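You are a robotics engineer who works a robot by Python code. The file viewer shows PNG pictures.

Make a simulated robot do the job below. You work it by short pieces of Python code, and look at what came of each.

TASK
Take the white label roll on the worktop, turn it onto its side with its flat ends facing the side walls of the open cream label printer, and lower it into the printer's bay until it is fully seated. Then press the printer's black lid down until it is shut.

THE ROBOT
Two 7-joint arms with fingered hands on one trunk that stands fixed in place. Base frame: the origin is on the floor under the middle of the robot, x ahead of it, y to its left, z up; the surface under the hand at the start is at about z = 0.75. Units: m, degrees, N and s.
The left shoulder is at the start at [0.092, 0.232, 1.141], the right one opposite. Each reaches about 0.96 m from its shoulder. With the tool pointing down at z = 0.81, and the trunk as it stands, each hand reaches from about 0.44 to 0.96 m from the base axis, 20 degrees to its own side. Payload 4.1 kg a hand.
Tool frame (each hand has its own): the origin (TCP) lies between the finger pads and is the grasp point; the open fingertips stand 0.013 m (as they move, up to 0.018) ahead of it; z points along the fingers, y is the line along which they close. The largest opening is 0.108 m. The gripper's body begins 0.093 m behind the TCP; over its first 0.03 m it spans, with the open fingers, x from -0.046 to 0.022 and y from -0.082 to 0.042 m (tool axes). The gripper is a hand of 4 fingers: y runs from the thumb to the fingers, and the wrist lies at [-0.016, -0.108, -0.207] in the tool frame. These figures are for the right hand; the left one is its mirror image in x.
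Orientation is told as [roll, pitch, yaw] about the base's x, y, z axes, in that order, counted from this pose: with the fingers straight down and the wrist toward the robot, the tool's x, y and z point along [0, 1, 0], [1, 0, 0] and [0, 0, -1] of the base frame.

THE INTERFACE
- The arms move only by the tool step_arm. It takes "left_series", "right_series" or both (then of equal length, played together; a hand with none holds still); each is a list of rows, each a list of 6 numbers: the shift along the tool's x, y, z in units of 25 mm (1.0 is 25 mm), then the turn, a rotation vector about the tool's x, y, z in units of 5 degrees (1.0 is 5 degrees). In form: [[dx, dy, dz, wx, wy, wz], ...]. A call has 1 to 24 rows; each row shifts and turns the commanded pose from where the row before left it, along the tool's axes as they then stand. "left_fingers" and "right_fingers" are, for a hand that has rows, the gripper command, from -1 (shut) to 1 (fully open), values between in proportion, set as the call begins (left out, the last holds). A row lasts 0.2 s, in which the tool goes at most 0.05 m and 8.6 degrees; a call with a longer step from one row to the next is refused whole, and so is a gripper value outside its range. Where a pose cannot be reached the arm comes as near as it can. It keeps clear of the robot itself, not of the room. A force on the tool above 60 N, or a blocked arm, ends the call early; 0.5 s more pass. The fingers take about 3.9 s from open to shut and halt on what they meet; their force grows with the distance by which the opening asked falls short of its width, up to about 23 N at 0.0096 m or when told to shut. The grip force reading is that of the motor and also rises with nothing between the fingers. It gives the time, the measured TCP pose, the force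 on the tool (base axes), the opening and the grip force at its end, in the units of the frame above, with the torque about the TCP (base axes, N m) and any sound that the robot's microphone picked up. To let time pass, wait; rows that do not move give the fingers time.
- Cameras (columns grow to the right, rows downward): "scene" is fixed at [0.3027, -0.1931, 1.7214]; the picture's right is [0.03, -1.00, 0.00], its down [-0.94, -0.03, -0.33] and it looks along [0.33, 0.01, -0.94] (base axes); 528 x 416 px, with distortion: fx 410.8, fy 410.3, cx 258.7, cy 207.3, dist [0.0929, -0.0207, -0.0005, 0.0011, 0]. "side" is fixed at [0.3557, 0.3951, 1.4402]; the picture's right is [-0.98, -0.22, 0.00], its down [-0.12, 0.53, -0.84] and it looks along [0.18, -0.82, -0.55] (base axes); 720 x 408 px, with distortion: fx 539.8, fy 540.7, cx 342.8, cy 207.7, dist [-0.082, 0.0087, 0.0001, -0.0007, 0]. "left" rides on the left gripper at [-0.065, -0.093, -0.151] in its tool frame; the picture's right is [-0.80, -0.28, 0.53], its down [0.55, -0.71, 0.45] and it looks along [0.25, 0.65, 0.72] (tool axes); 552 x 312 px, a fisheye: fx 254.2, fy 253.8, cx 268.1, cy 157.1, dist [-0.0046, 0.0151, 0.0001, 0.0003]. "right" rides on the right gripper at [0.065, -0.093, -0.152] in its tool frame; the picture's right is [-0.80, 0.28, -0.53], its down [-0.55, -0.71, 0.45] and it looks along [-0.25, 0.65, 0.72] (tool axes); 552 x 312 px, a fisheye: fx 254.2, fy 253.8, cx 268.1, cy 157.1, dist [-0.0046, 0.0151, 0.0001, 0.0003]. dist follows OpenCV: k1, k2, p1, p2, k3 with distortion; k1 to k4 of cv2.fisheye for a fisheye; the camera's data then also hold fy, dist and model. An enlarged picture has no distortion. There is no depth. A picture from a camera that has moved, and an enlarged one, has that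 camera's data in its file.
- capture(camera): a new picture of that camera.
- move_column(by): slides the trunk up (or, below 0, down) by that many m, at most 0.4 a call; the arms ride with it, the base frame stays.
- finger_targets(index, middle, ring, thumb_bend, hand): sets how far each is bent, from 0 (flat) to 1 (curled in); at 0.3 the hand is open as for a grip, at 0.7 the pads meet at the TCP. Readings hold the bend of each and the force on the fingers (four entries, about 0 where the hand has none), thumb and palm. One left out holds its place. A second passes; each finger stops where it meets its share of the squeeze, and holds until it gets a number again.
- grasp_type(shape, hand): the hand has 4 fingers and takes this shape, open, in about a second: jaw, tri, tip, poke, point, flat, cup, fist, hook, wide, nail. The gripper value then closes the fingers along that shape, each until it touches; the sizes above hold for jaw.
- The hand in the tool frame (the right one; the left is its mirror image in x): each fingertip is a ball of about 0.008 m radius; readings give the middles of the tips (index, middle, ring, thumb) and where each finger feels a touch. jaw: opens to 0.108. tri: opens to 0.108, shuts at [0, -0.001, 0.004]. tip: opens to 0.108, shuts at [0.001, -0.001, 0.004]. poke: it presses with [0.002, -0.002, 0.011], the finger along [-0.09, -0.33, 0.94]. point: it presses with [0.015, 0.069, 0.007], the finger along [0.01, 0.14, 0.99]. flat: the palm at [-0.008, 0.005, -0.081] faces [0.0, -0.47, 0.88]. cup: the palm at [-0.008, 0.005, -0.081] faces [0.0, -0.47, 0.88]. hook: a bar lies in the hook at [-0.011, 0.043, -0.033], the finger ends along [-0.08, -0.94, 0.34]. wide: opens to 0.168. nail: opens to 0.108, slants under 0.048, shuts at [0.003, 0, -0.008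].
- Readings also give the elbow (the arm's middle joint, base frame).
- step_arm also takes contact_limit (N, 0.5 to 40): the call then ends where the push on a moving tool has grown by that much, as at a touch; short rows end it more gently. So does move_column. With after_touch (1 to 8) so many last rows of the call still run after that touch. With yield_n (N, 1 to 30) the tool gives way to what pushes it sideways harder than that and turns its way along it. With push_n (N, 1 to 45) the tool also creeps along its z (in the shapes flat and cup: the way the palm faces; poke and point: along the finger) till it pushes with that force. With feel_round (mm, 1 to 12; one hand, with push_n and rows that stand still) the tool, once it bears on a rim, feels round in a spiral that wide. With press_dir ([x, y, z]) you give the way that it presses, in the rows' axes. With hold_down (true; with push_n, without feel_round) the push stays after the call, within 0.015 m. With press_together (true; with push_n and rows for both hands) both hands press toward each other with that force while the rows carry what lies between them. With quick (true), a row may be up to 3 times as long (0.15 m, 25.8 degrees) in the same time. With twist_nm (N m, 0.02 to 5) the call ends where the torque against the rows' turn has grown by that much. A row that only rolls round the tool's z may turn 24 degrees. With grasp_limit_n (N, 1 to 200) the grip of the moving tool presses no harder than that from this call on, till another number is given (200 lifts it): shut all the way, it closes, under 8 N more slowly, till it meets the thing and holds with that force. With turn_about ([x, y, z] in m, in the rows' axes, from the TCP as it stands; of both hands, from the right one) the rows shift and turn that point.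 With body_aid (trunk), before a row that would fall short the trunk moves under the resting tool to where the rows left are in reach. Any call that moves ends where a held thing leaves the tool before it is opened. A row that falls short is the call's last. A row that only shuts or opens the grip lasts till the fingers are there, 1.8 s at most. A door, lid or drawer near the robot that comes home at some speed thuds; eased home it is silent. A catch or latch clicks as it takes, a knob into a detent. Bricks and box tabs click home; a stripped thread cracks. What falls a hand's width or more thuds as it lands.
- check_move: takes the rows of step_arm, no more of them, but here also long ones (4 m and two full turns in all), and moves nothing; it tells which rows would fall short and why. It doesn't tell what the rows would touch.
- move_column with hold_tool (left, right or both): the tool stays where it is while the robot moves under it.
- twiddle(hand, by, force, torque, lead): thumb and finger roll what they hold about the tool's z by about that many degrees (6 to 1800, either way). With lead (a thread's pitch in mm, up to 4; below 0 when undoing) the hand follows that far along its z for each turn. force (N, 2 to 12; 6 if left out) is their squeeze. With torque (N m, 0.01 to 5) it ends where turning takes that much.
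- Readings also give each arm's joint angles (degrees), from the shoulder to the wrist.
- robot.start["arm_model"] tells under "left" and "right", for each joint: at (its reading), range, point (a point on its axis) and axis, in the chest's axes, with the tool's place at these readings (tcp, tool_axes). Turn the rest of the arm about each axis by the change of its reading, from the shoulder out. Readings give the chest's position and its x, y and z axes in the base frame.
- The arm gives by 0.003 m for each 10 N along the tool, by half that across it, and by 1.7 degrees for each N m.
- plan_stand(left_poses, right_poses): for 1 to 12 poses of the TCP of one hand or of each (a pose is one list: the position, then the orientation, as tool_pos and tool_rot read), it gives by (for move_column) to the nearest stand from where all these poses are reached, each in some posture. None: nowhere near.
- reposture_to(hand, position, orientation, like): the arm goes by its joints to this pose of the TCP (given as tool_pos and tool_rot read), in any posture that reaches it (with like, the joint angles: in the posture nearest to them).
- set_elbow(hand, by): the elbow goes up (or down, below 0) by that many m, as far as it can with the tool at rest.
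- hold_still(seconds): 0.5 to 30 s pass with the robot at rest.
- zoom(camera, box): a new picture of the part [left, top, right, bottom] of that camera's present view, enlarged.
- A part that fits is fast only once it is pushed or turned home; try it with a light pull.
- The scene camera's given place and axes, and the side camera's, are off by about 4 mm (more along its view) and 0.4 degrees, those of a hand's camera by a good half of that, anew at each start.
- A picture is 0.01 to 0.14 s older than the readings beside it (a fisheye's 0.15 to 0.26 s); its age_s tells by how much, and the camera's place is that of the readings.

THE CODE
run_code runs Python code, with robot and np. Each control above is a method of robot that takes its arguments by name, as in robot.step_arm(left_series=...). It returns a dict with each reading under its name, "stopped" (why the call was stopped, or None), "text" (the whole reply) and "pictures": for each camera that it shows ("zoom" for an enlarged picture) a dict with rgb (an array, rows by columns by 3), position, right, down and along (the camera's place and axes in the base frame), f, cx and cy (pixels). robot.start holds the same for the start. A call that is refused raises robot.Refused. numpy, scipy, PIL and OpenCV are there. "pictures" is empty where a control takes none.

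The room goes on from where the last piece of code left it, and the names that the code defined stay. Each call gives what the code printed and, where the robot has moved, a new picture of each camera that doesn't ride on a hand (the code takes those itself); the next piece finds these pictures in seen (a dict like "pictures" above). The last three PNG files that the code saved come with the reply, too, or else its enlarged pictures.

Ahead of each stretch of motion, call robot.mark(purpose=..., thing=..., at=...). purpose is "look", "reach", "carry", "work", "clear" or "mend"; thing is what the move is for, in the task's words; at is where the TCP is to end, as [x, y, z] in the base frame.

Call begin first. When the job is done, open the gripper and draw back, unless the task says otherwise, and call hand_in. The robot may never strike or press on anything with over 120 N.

Request:
begin()

```text
The code runs in /workdir/runs/start0.
time: 0.0
left_tool_pos: [0.6269, 0.0049, 1.0816]
left_tool_rot: [0.1, 0.1, 0.1]
left_ft_force: [-0.3, 0.7, 0.0]
left_torque: [0.02, 0.0, 0.0]
left_width: 0.1079
left_gripper_force: 0.1
left_shape: jaw
left_bend: [0.3, 0.3, 0.3, 0.3]
left_finger forces: [0.1, 0.0, 0.0, 0.0, 0.0, 0.0]
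left_fingertips: [[-0.0081, 0.0607, 0.0037], [0.01, 0.062, 0.004], [0.0277, 0.0623, -0.0002], [0.0074, -0.0615, 0.0023]]
left_joint angles: [97.0, 42.0, -61.3, 92.9, -111.1, 92.4, -111.1]
left_elbow: [0.4465, 0.3429, 1.2398]
right_tool_pos: [0.563, -0.4104, 1.1198]
right_tool_rot: [0.0, 0.1, 0.2]
right_ft_force: [-0.1, -0.4, -0.5]
right_torque: [-0.02, 0.0, 0.0]
right_width: 0.1077
right_gripper_force: 0.0
right_shape: jaw
right_bend: [0.3, 0.3, 0.3, 0.3]
right_finger forces: [0.1, 0.0, 0.0, 0.0, 0.0, 0.0]
right_fingertips: [[0.0088, 0.061, 0.0034], [-0.0101, 0.0621, 0.0039], [-0.0279, 0.0621, -0.0002], [-0.0073, -0.0611, 0.0019]]
right_joint angles: [46.0, 85.8, -12.0, 123.0, 81.2, -90.4, 46.6]
right_elbow: [0.2155, -0.5978, 1.1512]
trunk travel left (down, up): [-0.624, 0.316]
chest position: [0.0033, -0.0012, 1.1168]
chest axes: [[1.0, -0.0002, -0.004], [0.0002, 1.0, 0.0015], [0.004, -0.0015, 1.0]]
at 0 s; pictures: scene, side
```

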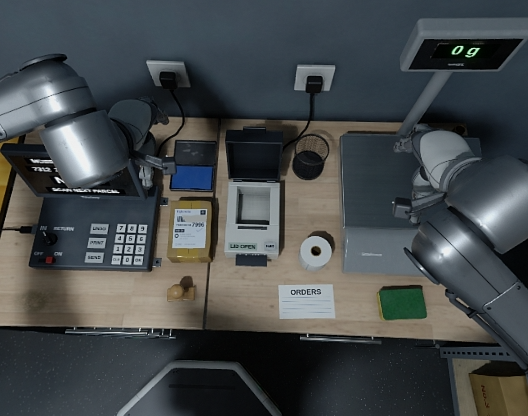

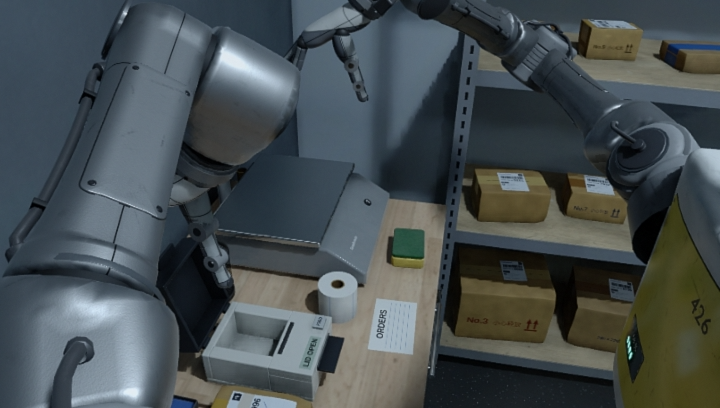

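```python
from PIL import Image
import cv2, os
print(robot.start.keys())
print(robot.start['arm_model'])
def sv(p,name):
    Image.fromarray(p['rgb']).save(name)
z1=robot.zoom(camera='scene',box=[205,115,345,285]); p=z1['pictures']['zoom']; print({k:(v if k!='rgb' else v.shape) for k,v in p.items()}); sv(p,'z1.png')
z2=robot.zoom(camera='side',box=[140,220,380,408]); p=z2['pictures']['zoom']; print({k:(v if k!='rgb' else v.shape) for k,v in p.items()}); sv(p,'z2.png')
```

```text
dict_keys(['stopped', 'text', 'time', 'left_tool_pos', 'left_tool_rot', 'left_ft_force', 'left_torque', 'left_width', 'left_gripper_force', 'left_shape', 'left_bend', 'left_finger forces', 'left_fingertips', 'left_joint angles', 'left_elbow', 'right_tool_pos', 'right_tool_rot', 'right_ft_force', 'right_torque', 'right_width', 'right_gripper_force', 'right_shape', 'right_bend', 'right_finger forces', 'right_fingertips', 'right_joint angles', 'right_elbow', 'trunk travel left (down, up)', 'chest position', 'chest axes', 'pictures', 'arm_model'])
{'left': {'at': [96.98, 41.99, -61.27, 92.87, -111.11, 92.41, -111.11], 'range': [[-66.0, 170.0], [-23.0, 147.0], [-147.0, 147.0], [2.0, 144.0], [-164.0, 164.0], [-115.0, 115.0], [-172.0, 172.0]], 'point': [[0.0655, 0.1674, 0.0003], [0.087, 0.2338, 0.0236], [0.1904, 0.2761, 0.0503], [0.4413, 0.3461, 0.121], [0.4976, 0.2578, 0.1555], [0.5077, 0.0251, 0.1757], [0.5411, 0.025, 0.132]], 'axis': [[0.0012, -0.9558, -0.2941], [-0.1254, -0.2919, 0.9482], [-0.9001, -0.3685, -0.2324], [0.3105, -0.1683, -0.9356], [-0.2602, 0.9316, -0.2539], [0.7411, 0.3612, 0.5659], [-0.6074, 0.0017, 0.7944]], 'slides': [False, False, False, False, False, False, False], 'tcp': [0.6174, 0.0085, -0.0305], 'tool_axes': [[0.0001, 1.0, -0.002], [1.0, -0.0001, 0.007], [0.007, -0.002, -1.0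]]}, 'right': {'at': [46.01, 85.79, -12.0, 122.99, 81.15, -90.36, 46.59], 'range': [[-66.0, 170.0], [-23.0, 147.0], [-147.0, 147.0], [2.0, 144.0], [-164.0, 164.0], [-115.0, 115.0], [-172.0, 172.0]], 'point': [[0.0655, -0.1639, 0.0008], [0.0811, -0.2356, 0.0073], [0.1113, -0.3463, 0.0114], [0.2073, -0.5972, 0.0375], [0.2856, -0.5417, 0.0919], [0.4449, -0.423, 0.2151], [0.4783, -0.4231, 0.1714]], 'axis': [[-0.0012, -0.9549, 0.297], [-0.6917, -0.2137, -0.6898], [0.2624, -0.9643, 0.0356], [-0.5143, -0.1085, 0.8507], [0.542, 0.7277, 0.4204], [0.5777, -0.6859, 0.4425], [0.607, -0.0015, -0.7947]], 'slides': [False, False, False, False, False, False, False], 'tcp': [0.5544, -0.4072, 0.0088], 'tool_axes': [[-0.0005, 1.0, -0.0022], [1.0, 0.0005, 0.0065], [0.0065, -0.0022, -1.0]]}}
{'position': array([ 0.3027, -0.1931,  1.7214]), 'right': array([ 0.0346, -0.9994,  0.    ]), 'down': array([-0.9429, -0.0326, -0.3315]), 'along': array([ 0.3313,  0.0115, -0.9435]), 'f': 1014.2, 'cx': 224.1, 'cy': 226.9, 'age_s': 0.069, 'rgb': (419, 528, 3)}
{'position': array([0.3557, 0.3951, 1.4402]), 'right': array([-0.9761, -0.2175,  0.    ]), 'down': array([-0.1187,  0.5324, -0.8381]), 'along': array([ 0.1823, -0.818 , -0.5455]), 'f': 1155.2, 'cx': 541.4, 'cy': -26.5, 'age_s': 0.041, 'rgb': (411, 720, 3)}
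at 0 s; pictures: z1.png, z2.png
```

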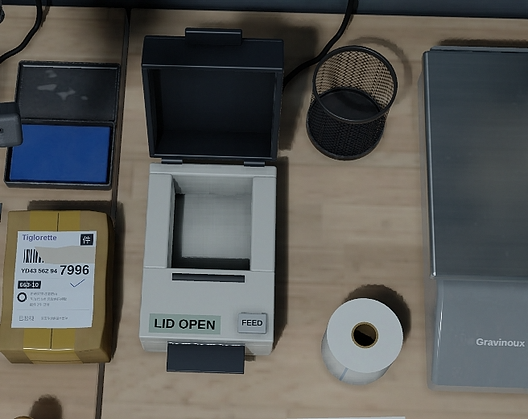

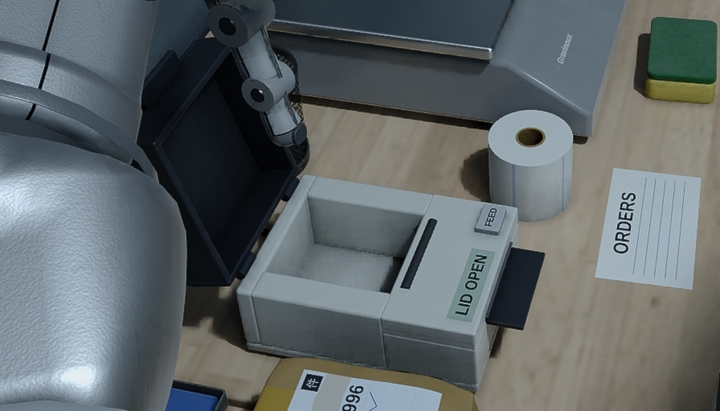

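```python
Z={}
def zm(name,cam,box,scale=2):
    p=robot.zoom(camera=cam,box=box)['pictures']['zoom']; Z[name]=p
    im=Image.fromarray(p['rgb']); 
    if scale!=1: im=im.resize((im.width*scale,im.height*scale),Image.BICUBIC)
    im.save(name+'.png'); p['scale']=scale
    print(name,{k:(v if k!='rgb' else v.shape) for k,v in p.items()})
    return p
zm('sA','scene',[205,170,305,270])
zm('dA','side',[190,290,355,408])
zm('sL','scene',[210,120,300,195])
```

```text
sA {'position': array([ 0.3027, -0.1931,  1.7214]), 'right': array([ 0.0346, -0.9994,  0.    ]), 'down': array([-0.9429, -0.0326, -0.3315]), 'along': array([ 0.3313,  0.0115, -0.9435]), 'f': 1720.6, 'cx': 279.4, 'cy': 156.0, 'age_s': 0.069, 'rgb': (419, 528, 3), 'scale': 2}
dA {'position': array([0.3557, 0.3951, 1.4402]), 'right': array([-0.9761, -0.2175,  0.    ]), 'down': array([-0.1187,  0.5324, -0.8381]), 'along': array([ 0.1823, -0.818 , -0.5455]), 'f': 1832.1, 'cx': 602.7, 'cy': -279.6, 'age_s': 0.041, 'rgb': (411, 720, 3), 'scale': 2}
sL {'position': array([ 0.3027, -0.1931,  1.7214]), 'right': array([ 0.0346, -0.9994,  0.    ]), 'down': array([-0.9429, -0.0326, -0.3315]), 'along': array([ 0.3313,  0.0115, -0.9435]), 'f': 2301.5, 'cx': 284.7, 'cy': 487.3, 'age_s': 0.069, 'rgb': (419, 528, 3), 'scale': 2}
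at 0 s; pictures: sA.png, dA.png, sL.png
```

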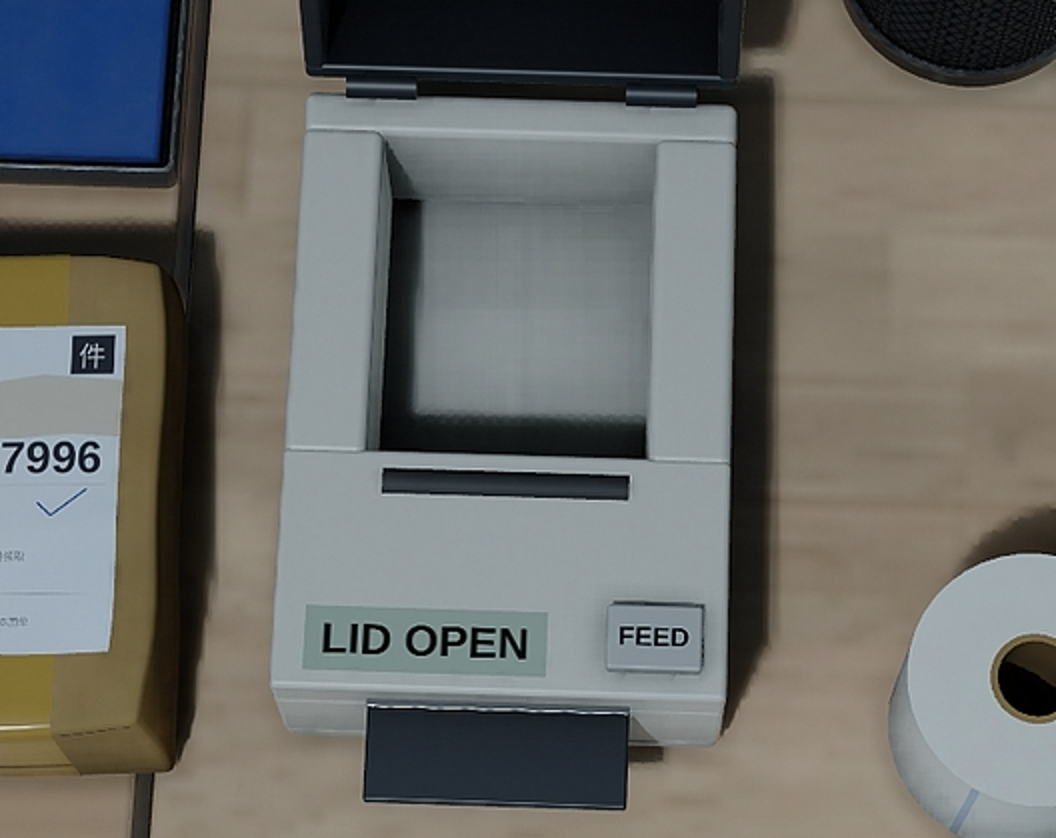

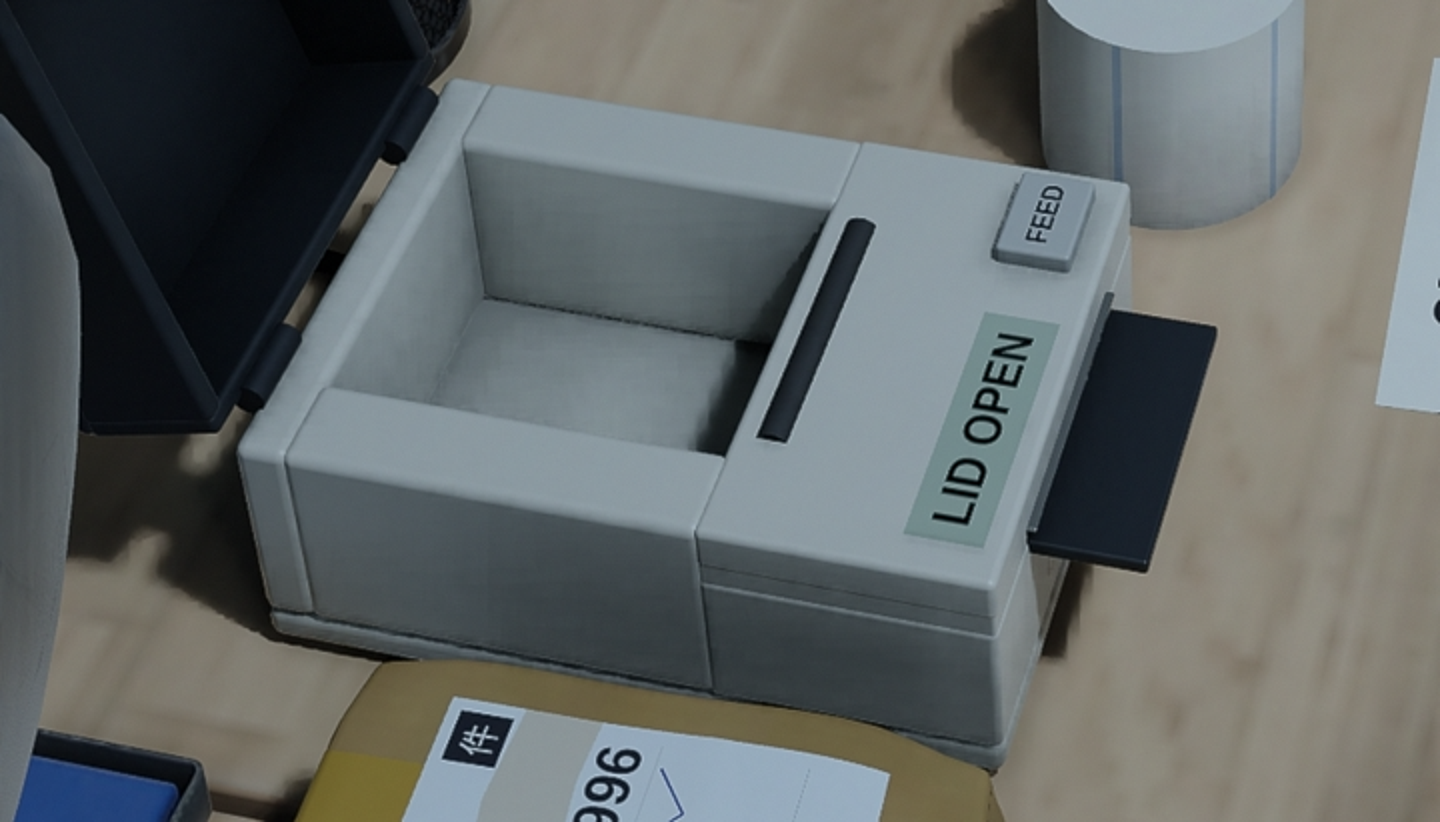

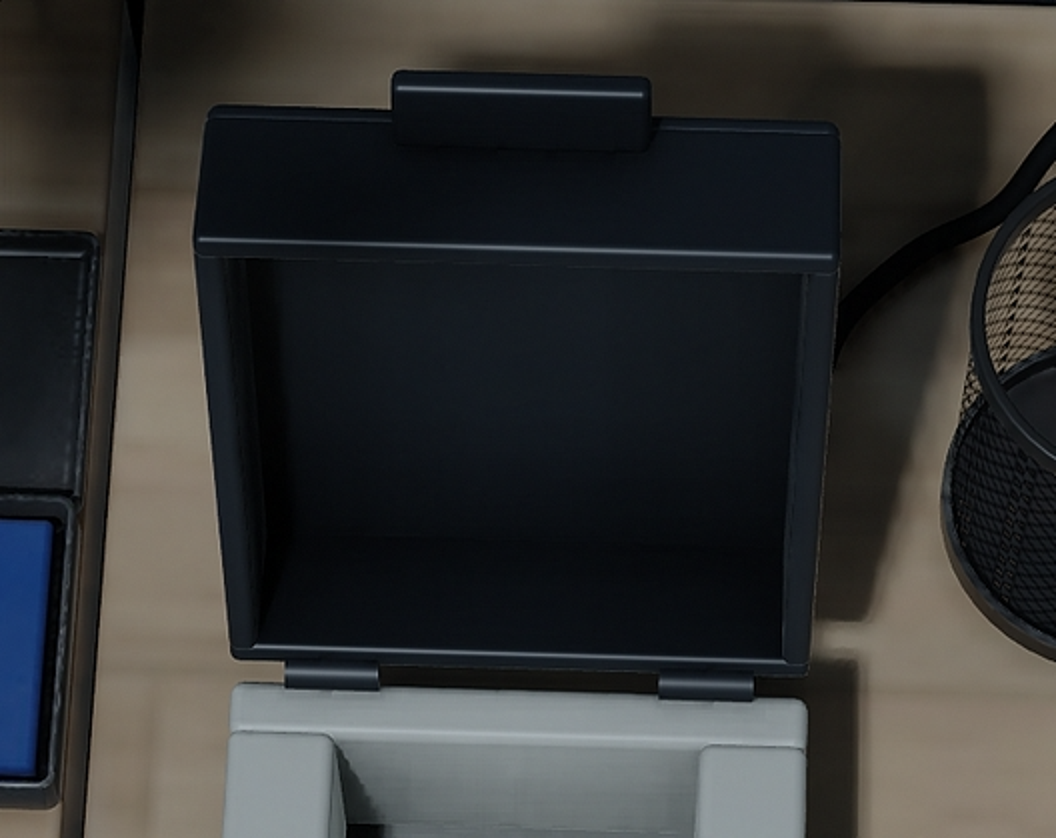

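```python
zm('sR','scene',[280,222,355,285])
zm('dR','side',[285,262,405,330])
zm('dL','side',[135,230,270,370])
```

```text
sR {'position': array([ 0.3027, -0.1931,  1.7214]), 'right': array([ 0.0346, -0.9994,  0.    ]), 'down': array([-0.9429, -0.0326, -0.3315]), 'along': array([ 0.3313,  0.0115, -0.9435]), 'f': 2737.2, 'cx': -125.9, 'cy': -98.0, 'age_s': 0.069, 'rgb': (419, 528, 3), 'scale': 2}
dR {'position': array([0.3557, 0.3951, 1.4402]), 'right': array([-0.9761, -0.2175,  0.    ]), 'down': array([-0.1187,  0.5324, -0.8381]), 'along': array([ 0.1823, -0.818 , -0.5455]), 'f': 3220.5, 'cx': 346.5, 'cy': -322.3, 'age_s': 0.041, 'rgb': (411, 720, 3), 'scale': 2}
dL {'position': array([0.3557, 0.3951, 1.4402]), 'right': array([-0.9761, -0.2175,  0.    ]), 'down': array([-0.1187,  0.5324, -0.8381]), 'along': array([ 0.1823, -0.818 , -0.5455]), 'f': 1553.6, 'cx': 769.5, 'cy': -64.2, 'age_s': 0.041, 'rgb': (411, 720, 3), 'scale': 2}
at 0 s; pictures: sR.png, dR.png, dL.png
```

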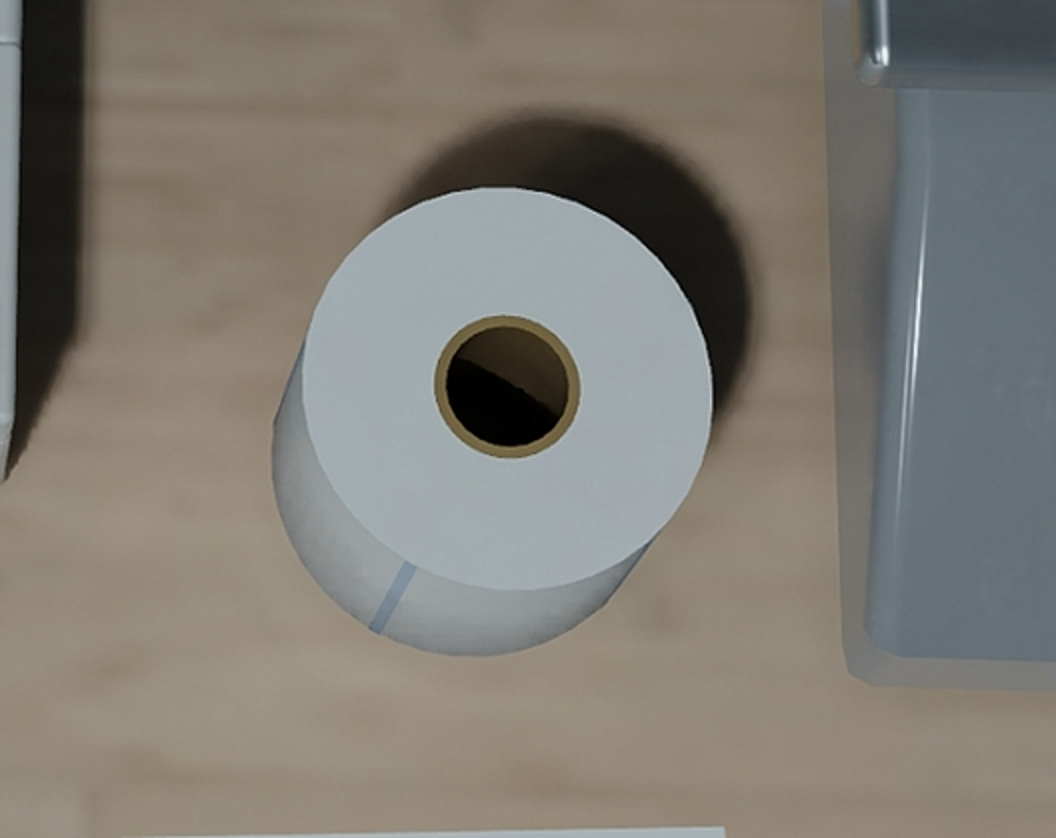

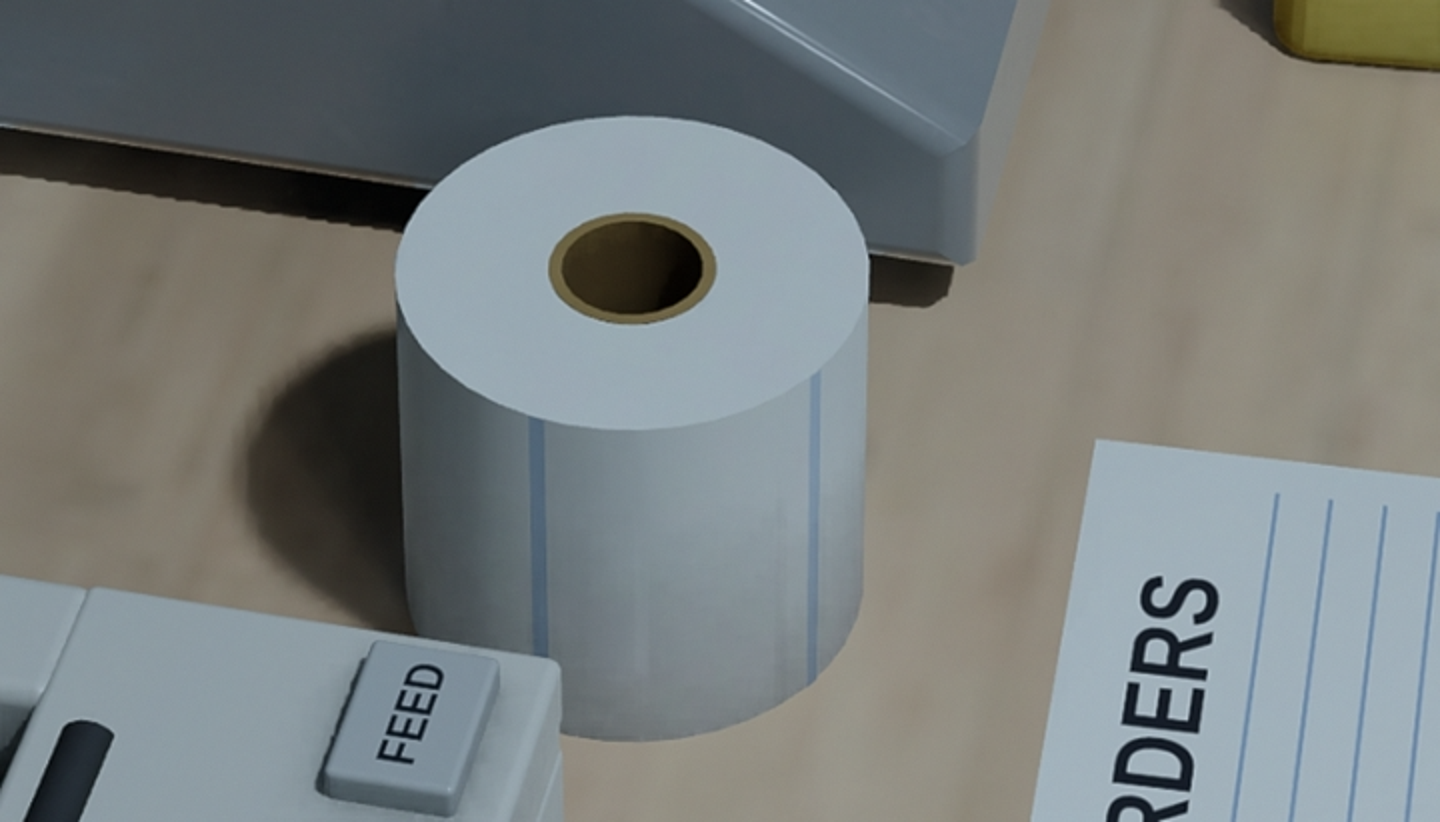

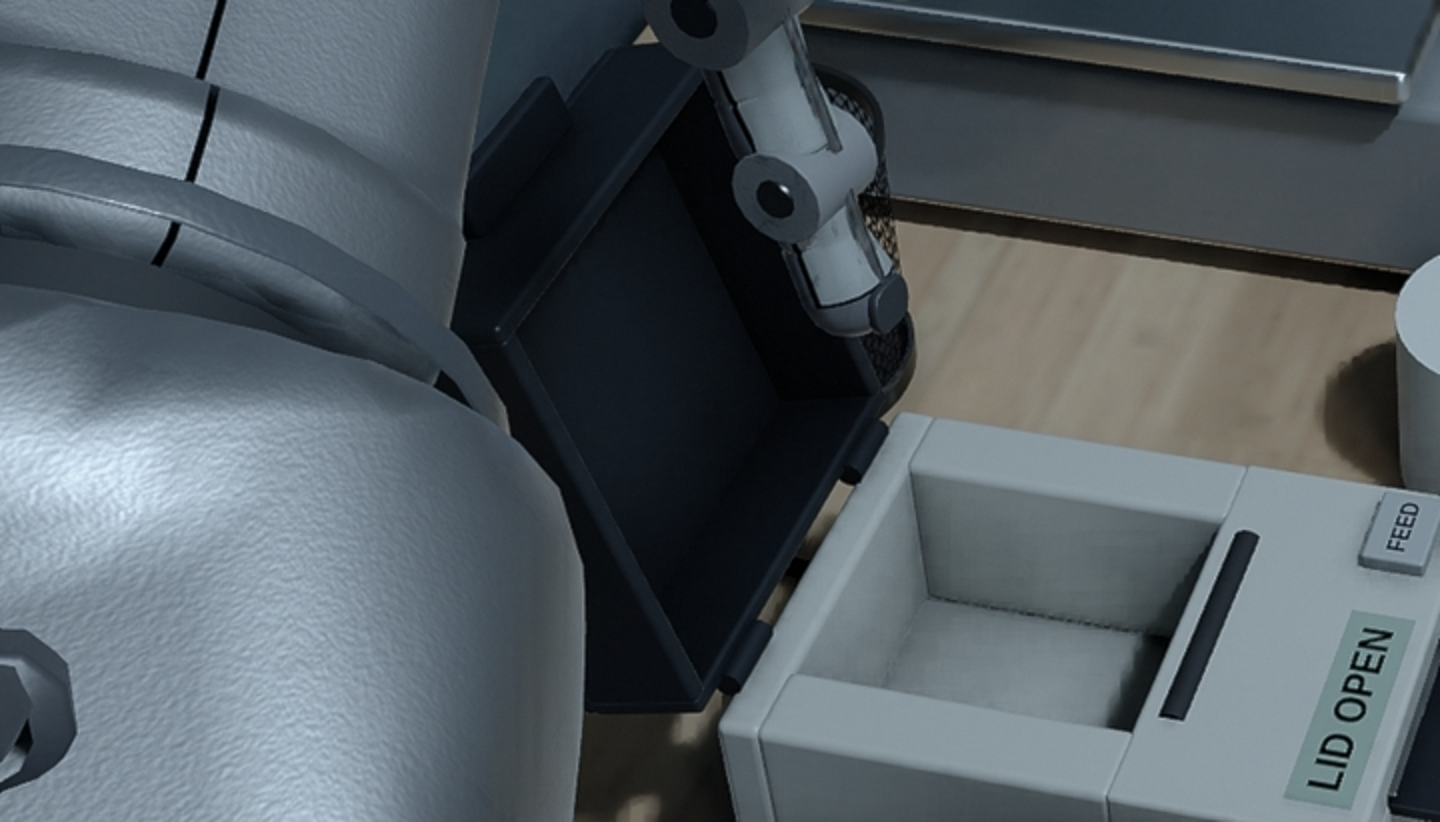

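```python
for c in ['left','right']:
    p=robot.capture(camera=c)['pictures'][c]; Z[c+'0']=p
    im=Image.fromarray(p['rgb']); im.resize((im.width*2,im.height*2),Image.BICUBIC).save(c+'0.png')
    print({k:(v if k!='rgb' else v.shape) for k,v in p.items()})
```

```text
{'position': array([ 0.5325, -0.059 ,  1.2337]), 'right': array([-0.2843, -0.7977, -0.5318]), 'down': array([-0.705 ,  0.5499, -0.4479]), 'along': array([ 0.6497,  0.2476, -0.7187]), 'f': 254.2, 'cx': 268.1, 'cy': 157.1, 'fy': 253.8, 'dist': array([-0.0046,  0.0151,  0.0001,  0.0003]), 'model': 'fisheye', 'age_s': 0.2, 'rgb': (312, 552, 3)}
{'position': array([ 0.4701, -0.3454,  1.2713]), 'right': array([ 0.284 , -0.7989,  0.5304]), 'down': array([-0.7063, -0.5484, -0.4477]), 'along': array([ 0.6485, -0.2475, -0.7199]), 'f': 254.2, 'cx': 268.1, 'cy': 157.1, 'fy': 253.8, 'dist': array([-0.0046,  0.0151,  0.0001,  0.0003]), 'model': 'fisheye', 'age_s': 0.176, 'rgb': (312, 552, 3)}
at 0 s; pictures: left0.png, right0.png
```

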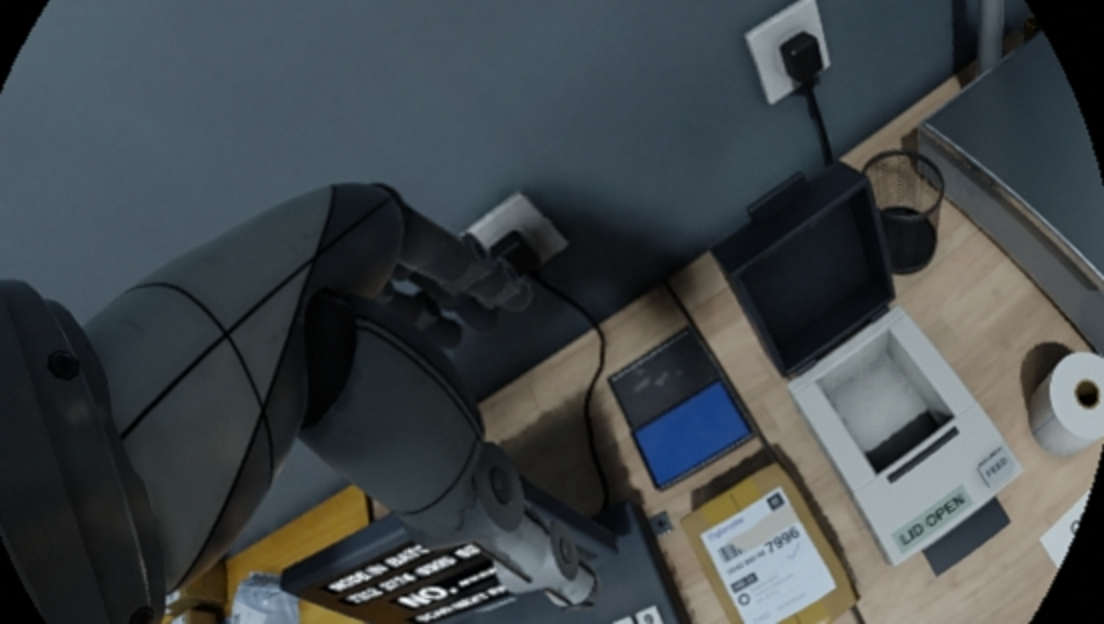

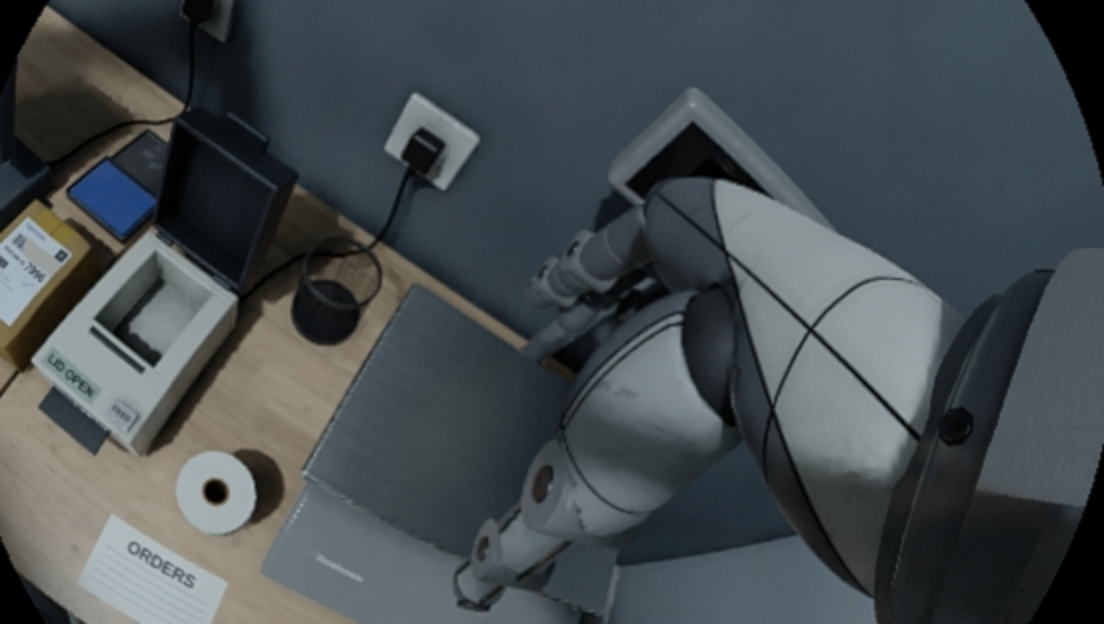

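```python
def ray(name,u,v):
    p=Z[name]; s=p.get('scale',1)
    u=(u+0.5)/s-0.5; v=(v+0.5)/s-0.5
    if p.get('model')=='fisheye':
        K=np.array([[p['f'],0,p['cx']],[0,p['fy'],p['cy']],[0,0,1]])
        x,y=cv2.fisheye.undistortPoints(np.array([[[u,v]]],float),K,np.array(p['dist'],float))[0,0]
    else:
        x=(u-p['cx'])/p['f']; y=(v-p['cy'])/p['f']
    d=x*np.array(p['right'])+y*np.array(p['down'])+np.array(p['along'])
    return np.array(p['position']),d/np.linalg.norm(d)
def tri(*obs):
    A=np.zeros((3,3));b=np.zeros(3); rs=[ray(*o) for o in obs]
    for o,d in rs:
        M=np.eye(3)-np.outer(d,d);A+=M;b+=M@o
    X=np.linalg.solve(A,b)
    return X,[round(float(np.linalg.norm(np.cross(X-o,d)))*1000,1) for o,d in rs]
def onz(name,u,v,z):
    o,d=ray(name,u,v); return o+d*(z-o[2])/d[2]
np.set_printoptions(precision=4,suppress=True,linewidth=160)
pts={'bayBL':[('sA',383,133),('dA',325,390)],'bayBR':[('sA',657,142),('dA',464,148)],'bayFL':[('sA',365,451),('dA',724,457)],'bayFR':[('sA',648,460),('dA',834,207)],
'oFL':[('sA',272,686),('dA',994,585)],'oFR':[('sA',727,700),('dA',1130,185)],'oBL':[('sA',307,95),('dA',240,452)],'oBR':[('sA',736,108),('dA',452,80)],
'floorBR':[('sA',649,207),('dA',485,297)],
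'roll':[('sR',507,386),('dR',632,268)],'cardBR':[('sR',725,827),('dR',1097,439)],
'lidTL':[('sL',197,243),('dL',497,335)],'lidBL':[('sL',232,655),('dL',702,708)],'lidBR':[('sL',808,672),('dL',882,395)]}
for k,o in pts.items(): print(k,*tri(*o))
zm('rA','right',[0,40,170,240])
zm('lA','left',[340,70,552,300])
zm('rR','right',[30,200,170,312])
```

```text
bayBL [ 0.6782 -0.1293  0.8034] [0.1, 0.1]
bayBR [ 0.677  -0.2082  0.8048] [0.4, 0.4]
bayFL [ 0.5823 -0.1292  0.8047] [0.4, 0.4]
bayFR [ 0.5818 -0.2081  0.8053] [0.0, 0.0]
oFL [ 0.5142 -0.1076  0.8055] [0.1, 0.1]
oFR [ 0.5144 -0.2313  0.8048] [0.3, 0.3]
oBL [ 0.6884 -0.1069  0.8051] [0.0, 0.0]
oBR [ 0.689  -0.2307  0.8041] [0.0, 0.0]
floorBR [ 0.6766 -0.2072  0.7544] [0.2, 0.2]
roll [ 0.5238 -0.3155  0.803 ] [0.3, 0.3]
cardBR [ 0.4595 -0.3617  0.7403] [0.6, 0.6]
lidTL [ 0.726  -0.1067  0.9347] [0.7, 0.7]
lidBL [ 0.6925 -0.107   0.8119] [0.1, 0.1]
lidBR [ 0.6936 -0.2307  0.8105] [0.3, 0.3]
rA {'position': array([ 0.4701, -0.3454,  1.2713]), 'right': array([ 0.284 , -0.7989,  0.5304]), 'down': array([-0.7063, -0.5484, -0.4477]), 'along': array([ 0.6485, -0.2475, -0.7199]), 'f': 203.9, 'cx': 437.2, 'cy': 437.2, 'age_s': 0.176, 'rgb': (552, 552, 3), 'scale': 2}
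lA {'position': array([ 0.5325, -0.059 ,  1.2337]), 'right': array([-0.2843, -0.7977, -0.5318]), 'down': array([-0.705 ,  0.5499, -0.4479]), 'along': array([ 0.6497,  0.2476, -0.7187]), 'f': 128.7, 'cx': 275.8, 'cy': 275.8, 'age_s': 0.2, 'rgb': (552, 552, 3), 'scale': 2}
rR {'position': array([ 0.4701, -0.3454,  1.2713]), 'right': array([ 0.284 , -0.7989,  0.5304]), 'down': array([-0.7063, -0.5484, -0.4477]), 'along': array([ 0.6485, -0.2475, -0.7199]), 'f': 448.4, 'cx': 736.0, 'cy': -4.3, 'age_s': 0.176, 'rgb': (552, 552, 3), 'scale': 2}
at 0 s; pictures: rA.png, lA.png, rR.png
```

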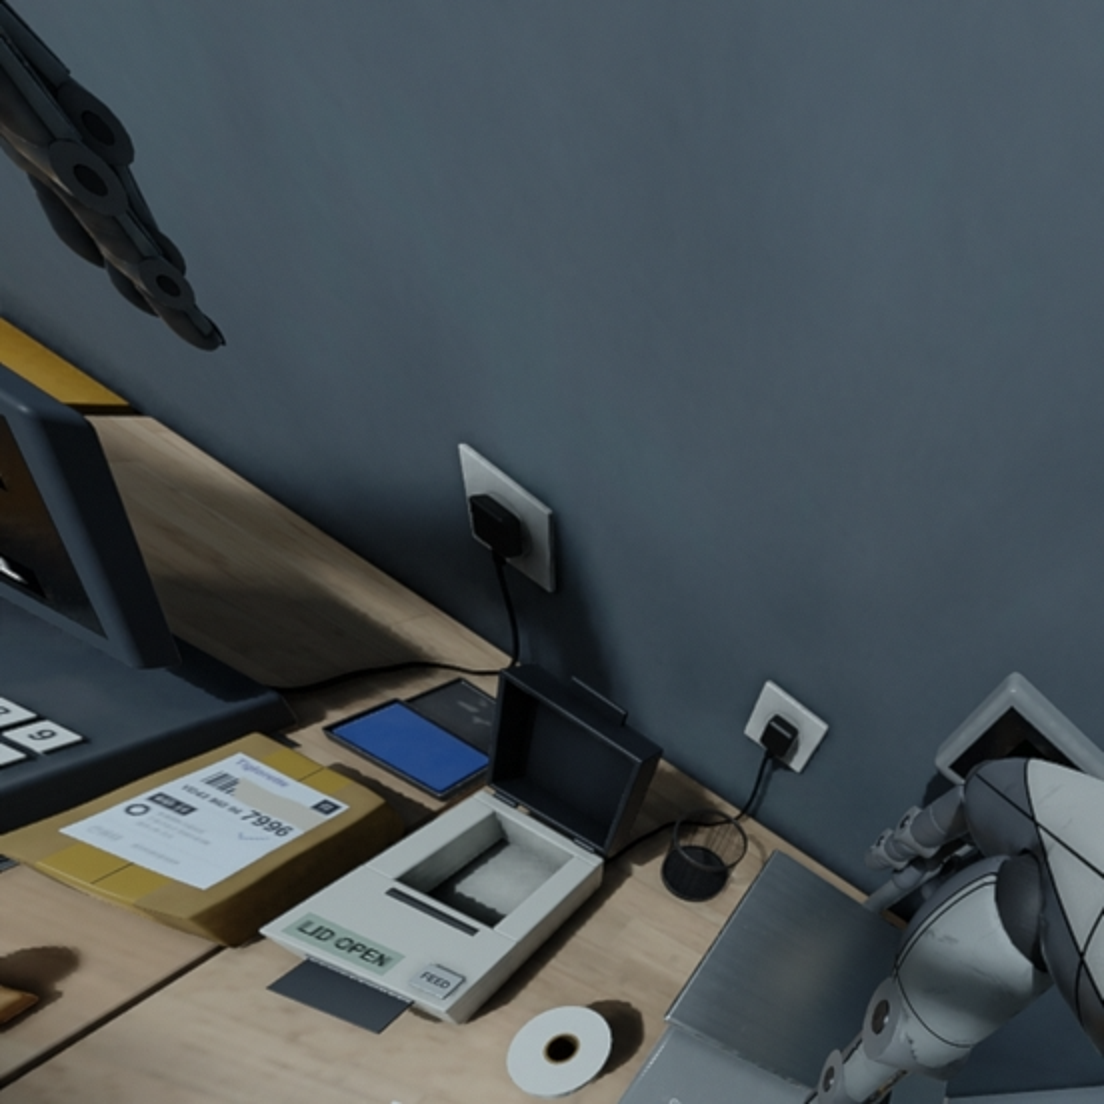

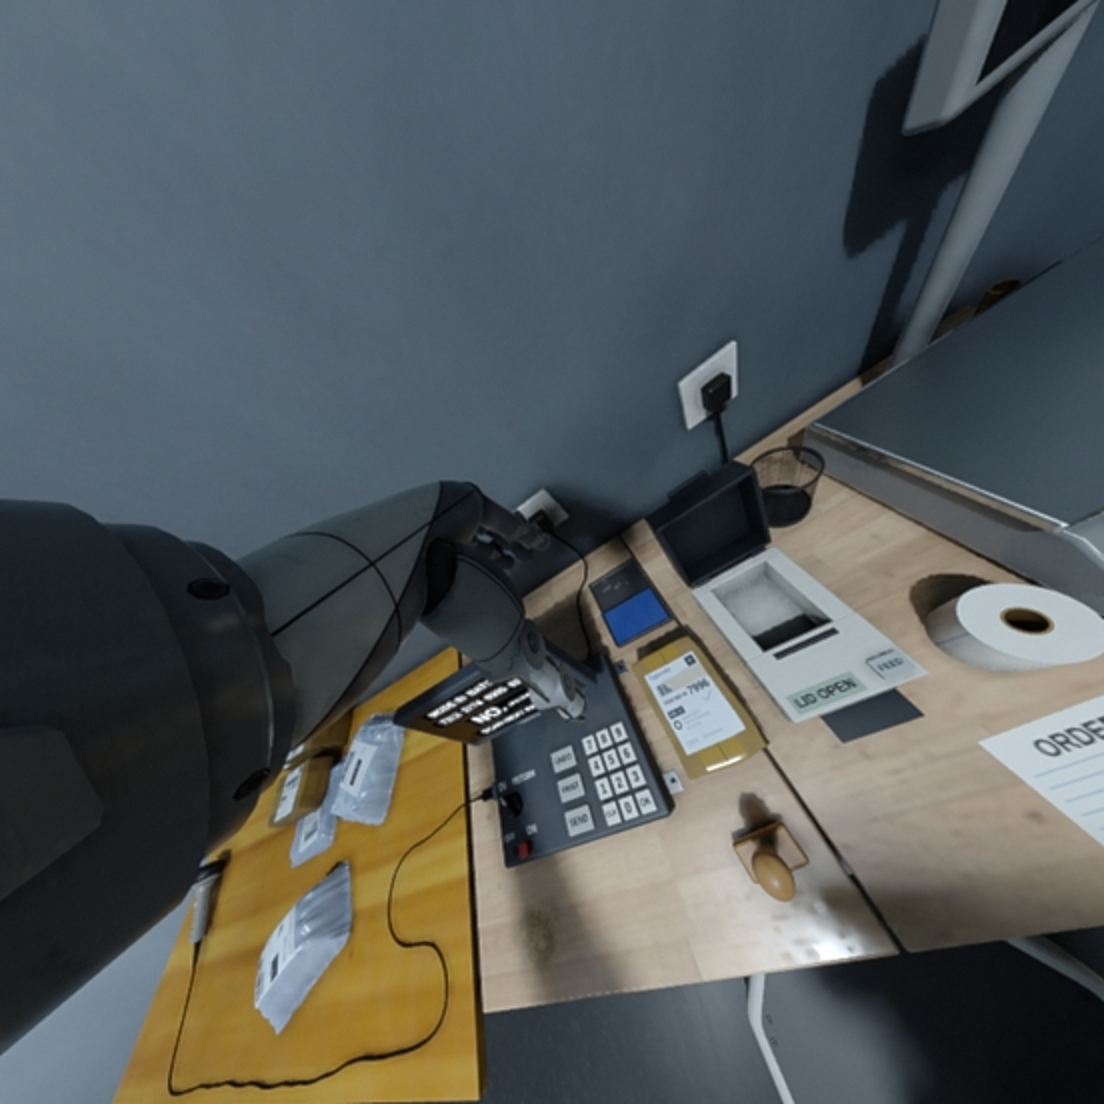

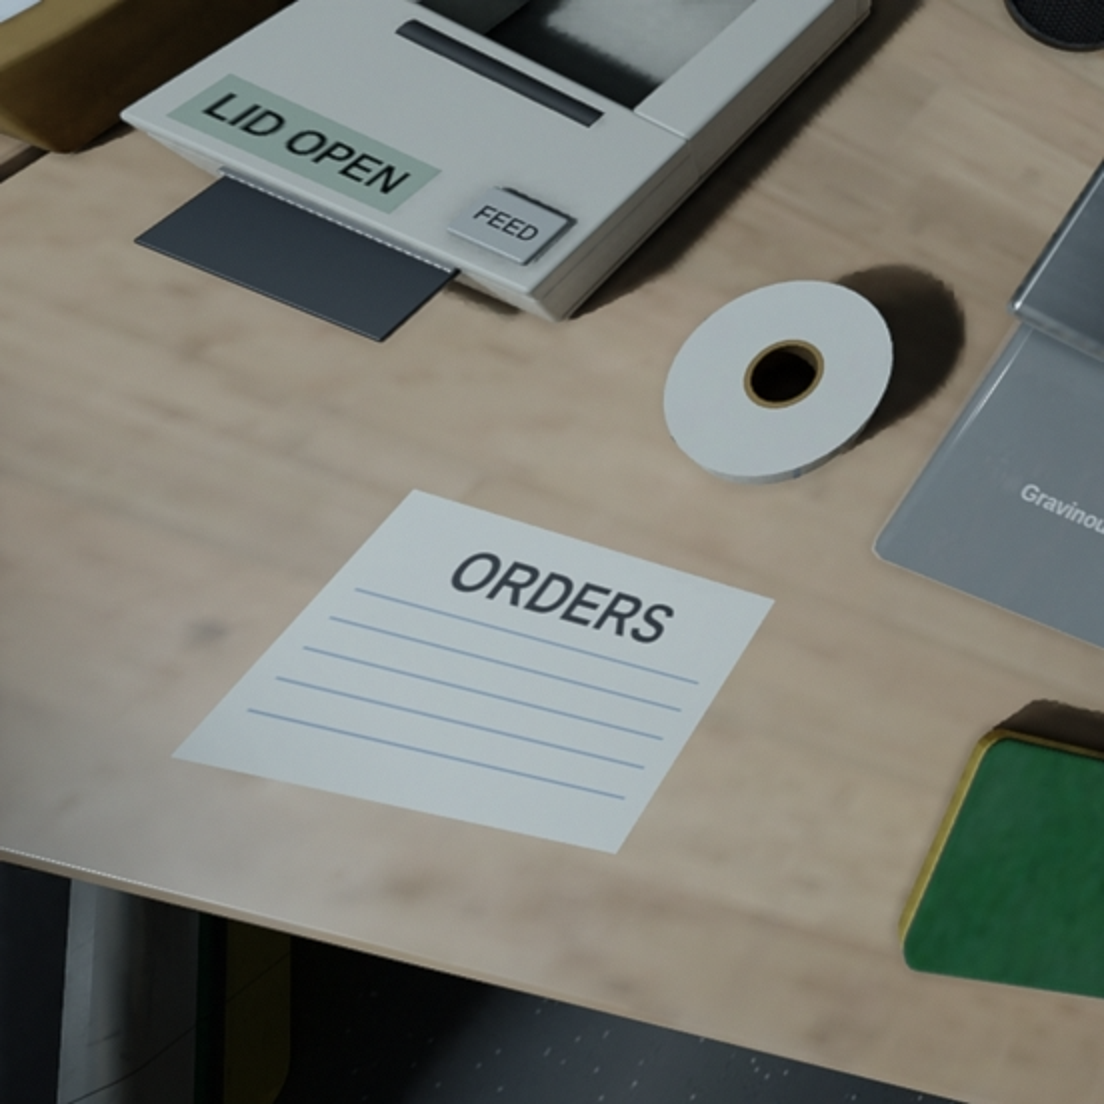

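```python
pts['roll']+= [('rR',783,373),('lA',1026,620)]
pts['cardBR']+= [('rR',775,600)]
pts['oFL']+=[('rR',122,116),('lA',793,720)]
pts['oFR']+=[('rR',531,298),('lA',927,672)]
pts['bayFR']+=[('rR',633,110),('lA',832,623)]
pts['bayFL']+=[('rA',392,877),('lA',764,652)]
pts['bayBL']+=[('rA',495,811),('lA',711,589)]
pts['bayBR']+=[('rA',574,856),('lA',766,560)]
pts['trayL']=[('sA',364,802),('dA',1147,567),('rR',135,241),('lA',842,742)]
pts['trayR']=[('sA',626,809),('dA',1217,326),('rR',383,341),('lA',923,715)]
pts['seamR']=[('sA',731,463),('dA',862,143),('rR',688,139)]
for k,o in pts.items(): print(k,*tri(*o))
from scipy.optimize import least_squares
from scipy.spatial.transform import Rotation as Rot
camof=lambda n:{'s':0,'d':1,'l':2,'r':3}[n[0]]
names=list(pts)
def cray(corr,name,u,v):
    o,d=ray(name,u,v); c=corr[camof(name)]
    return o+c[:3],Rot.from_rotvec(c[3:]).apply(d)
def res(x):
    corr=x[:24].reshape(4,6); X=x[24:].reshape(-1,3); r=[]
    for i,k in enumerate(names):
        for ob in pts[k]:
            o,d=cray(corr,*ob); s=0.0005 if ob[0][0] in 'sd' else 0.001
            r+=list(np.cross(X[i]-o,d)/s)
    for j in range(4):
        k=1 if j<2 else 0.7
        r+=list(corr[j,:3]/(0.003*k))+list(corr[j,3:]/np.radians(0.3*k))
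    return np.array(r)
x0=np.r_[np.zeros(24),np.array([tri(*pts[k])[0] for k in names]).ravel()]
s=least_squares(res,x0,x_scale=0.01); corr=s.x[:24].reshape(4,6); print(s.cost); print(corr[:,:3]*1000,np.degrees(corr[:,3:]))
P=dict(zip(names,s.x[24:].reshape(-1,3)))
for k in P: print(k,P[k])
def conz(name,u,v,z):
    o,d=cray(corr,name,u,v); return o+d*(z-o[2])/d[2]
def ctri(*obs):
    A=np.zeros((3,3));b=np.zeros(3); rs=[cray(corr,*o) for o in obs]
    for o,d in rs:
        M=np.eye(3)-np.outer(d,d);A+=M;b+=M@o
    X=np.linalg.solve(A,b)
    return X,[round(float(np.linalg.norm(np.cross(X-o,d)))*1000,1) for o,d in rs]
zt=P['roll'][2]
print('dia',np.linalg.norm(conz('sR',302,386,zt)-conz('sR',712,386,zt)),np.linalg.norm(conz('dR',396,270,zt)-conz('dR',869,270,zt)),'hole',np.linalg.norm(conz('sR',446,386,zt)-conz('sR',568,386,zt)))
a=conz('dR',634,430,zt)
for z in [0.735,0.74,0.745,0.75]: print(z,a,conz('dR',634,742,z))
```

```text
bayBL [ 0.6702 -0.1212  0.8182] [9.3, 3.5, 7.7, 1.7]
bayBR [ 0.6697 -0.1994  0.8184] [8.8, 3.2, 7.5, 1.3]
bayFL [ 0.5759 -0.1205  0.8209] [9.9, 3.9, 7.3, 1.0]
bayFR [ 0.5759 -0.1987  0.8178] [9.4, 2.5, 6.1, 2.5]
oFL [ 0.5097 -0.0998  0.8195] [9.2, 3.0, 6.9, 2.9]
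oFR [ 0.5094 -0.2222  0.8169] [8.9, 2.9, 6.9, 2.0]
oBL [ 0.6884 -0.1069  0.8051] [0.0, 0.0]
oBR [ 0.689  -0.2307  0.8041] [0.0, 0.0]
floorBR [ 0.6766 -0.2072  0.7544] [0.2, 0.2]
roll [ 0.5187 -0.3055  0.8161] [8.3, 3.7, 7.3, 0.8]
cardBR [ 0.4555 -0.3509  0.7539] [8.7, 3.2, 7.3]
lidTL [ 0.726  -0.1067  0.9347] [0.7, 0.7]
lidBL [ 0.6925 -0.107   0.8119] [0.1, 0.1]
lidBR [ 0.6936 -0.2307  0.8105] [0.3, 0.3]
trayL [ 0.4822 -0.1249  0.8035] [9.4, 3.6, 6.7, 2.0]
trayR [ 0.4823 -0.1959  0.8033] [9.0, 3.1, 6.3, 2.0]
seamR [ 0.5757 -0.2218  0.8186] [9.0, 3.7, 7.2]
18.854364222344014
[[ 0.7182  3.4293  0.0508]
 [-2.1911 -0.8146  0.714 ]
 [-1.1233 -0.5826 -0.134 ]
 [ 1.8451 -0.6986 -0.2407]] [[ 0.5205  0.1404 -0.0775]
 [-0.1887 -0.1626 -0.1338]
 [ 0.0106  0.113   0.1705]
 [-0.0883 -0.1147 -0.2051]]
bayBL [ 0.6684 -0.1196  0.823 ]
bayBR [ 0.6672 -0.1969  0.8241]
bayFL [ 0.5748 -0.119   0.8246]
bayFR [ 0.5743 -0.1964  0.8241]
oFL [ 0.5088 -0.0981  0.8241]
oFR [ 0.5085 -0.2193  0.8231]
oBL [ 0.6786 -0.0977  0.8246]
oBR [ 0.6789 -0.2188  0.8236]
floorBR [ 0.6665 -0.1953  0.7757]
roll [ 0.5174 -0.3016  0.8221]
cardBR [ 0.4545 -0.346   0.7612]
lidTL [ 0.7162 -0.0986  0.9497]
lidBL [ 0.6826 -0.0979  0.8312]
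lidBR [ 0.6834 -0.2188  0.8297]
trayL [ 0.4816 -0.1229  0.8079]
trayR [ 0.4816 -0.1933  0.8089]
seamR [ 0.5743 -0.219   0.8238]
dia 0.06861812466279707 0.06870719084779066 hole 0.020418073839941004
0.735 [ 0.5093 -0.2676  0.8221] [ 0.5158 -0.2932  0.735 ]
0.74 [ 0.5093 -0.2676  0.8221] [ 0.5146 -0.2883  0.74  ]
0.745 [ 0.5093 -0.2676  0.8221] [ 0.5135 -0.2835  0.745 ]
0.75 [ 0.5093 -0.2676  0.8221] [ 0.5123 -0.2786  0.75  ]
at 0 s; pictures: none, as the robot has not moved
```

```python
from PIL import ImageDraw
R0=np.array([[0,1,0],[1,0,0],[0,0,-1]],float).T
def Rof(rpy): return Rot.from_euler('xyz',rpy,degrees=True).as_matrix()@R0
def rpyof(R): return Rot.from_matrix(R@R0.T).as_euler('xyz',degrees=True)
def pose(r,h='right'): return np.array(r[h+'_tool_pos']),Rof(r[h+'_tool_rot'])
def tips(r,h='right'):
    p,R=pose(r,h); return p+np.array(r[h+'_fingertips'])@R.T
def proj(name,X,c=None):
    p=Z[name]; s=p.get('scale',1); X=np.atleast_2d(X)
    cc=np.zeros(6) if c is None else c[camof(name)]
    d=Rot.from_rotvec(cc[3:]).inv().apply(X-np.array(p['position'])-cc[:3])
    M=np.array([p['right'],p['down'],p['along']]).T
    q=np.linalg.solve(M,d.T).T
    if p.get('model')=='fisheye':
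        r=np.hypot(q[:,0],q[:,1]); th=np.arctan2(r,q[:,2]); k=p['dist']
        td=th*(1+k[0]*th**2+k[1]*th**4+k[2]*th**6+k[3]*th**8)
        u=p['f']*td*q[:,0]/r+p['cx']; v=p['fy']*td*q[:,1]/r+p['cy']
    else:
        u=p['f']*q[:,0]/q[:,2]+p['cx']; v=p['f']*q[:,1]/q[:,2]+p['cy']
    return np.c_[(u+0.5)*s-0.5,(v+0.5)*s-0.5]
def img(name,gamma=1.0):
    p=Z[name]; a=(255*(p['rgb']/255.)**gamma).astype(np.uint8); im=Image.fromarray(a); s=p.get('scale',1)
    return im.resize((im.width*s,im.height*s),Image.BICUBIC)
def ball(dr,name,X,r,col,c=None):
    o=np.array(Z[name]['position']); d=(X-o)/np.linalg.norm(X-o); a=np.cross(d,[0.1,0.2,1]);a/=np.linalg.norm(a);b=np.cross(d,a)
    t=np.linspace(0,2*np.pi,40); uv=proj(name,X+r*(np.outer(np.cos(t),a)+np.outer(np.sin(t),b)),c)
    dr.line([tuple(x) for x in uv],fill=col,width=1)
st=robot.start
zm('dH','side',[275,0,405,115]); zm('dT','side',[180,225,260,300]); zm('sT','scene',[115,130,190,200])
for n in ['dH','dT','sT']:
    im=img(n,0.7); dr=ImageDraw.Draw(im)
    for h in ['left','right']:
        for X in tips(st,h):
            ball(dr,n,X,0.008,'red'); ball(dr,n,X,0.008,'lime',corr)
    im.save(n+'.png')
```

```text
dH {'position': array([0.3557, 0.3951, 1.4402]), 'right': array([-0.9761, -0.2175,  0.    ]), 'down': array([-0.1187,  0.5324, -0.8381]), 'along': array([ 0.1823, -0.818 , -0.5455]), 'f': 1891.0, 'cx': 369.6, 'cy': 736.3, 'age_s': 0.041, 'rgb': (411, 720, 3), 'scale': 2}
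dT {'position': array([0.3557, 0.3951, 1.4402]), 'right': array([-0.9761, -0.2175,  0.    ]), 'down': array([-0.1187,  0.5324, -0.8381]), 'along': array([ 0.1823, -0.818 , -0.5455]), 'f': 2934.0, 'cx': 1031.9, 'cy': -94.3, 'age_s': 0.041, 'rgb': (411, 720, 3), 'scale': 2}
sT {'position': array([ 0.3027, -0.1931,  1.7214]), 'right': array([ 0.0346, -0.9994,  0.    ]), 'down': array([-0.9429, -0.0326, -0.3315]), 'along': array([ 0.3313,  0.0115, -0.9435]), 'f': 2464.8, 'cx': 895.8, 'cy': 461.5, 'age_s': 0.069, 'rgb': (419, 528, 3), 'scale': 2}
at 0 s; pictures: dH.png, dT.png, sT.png
```

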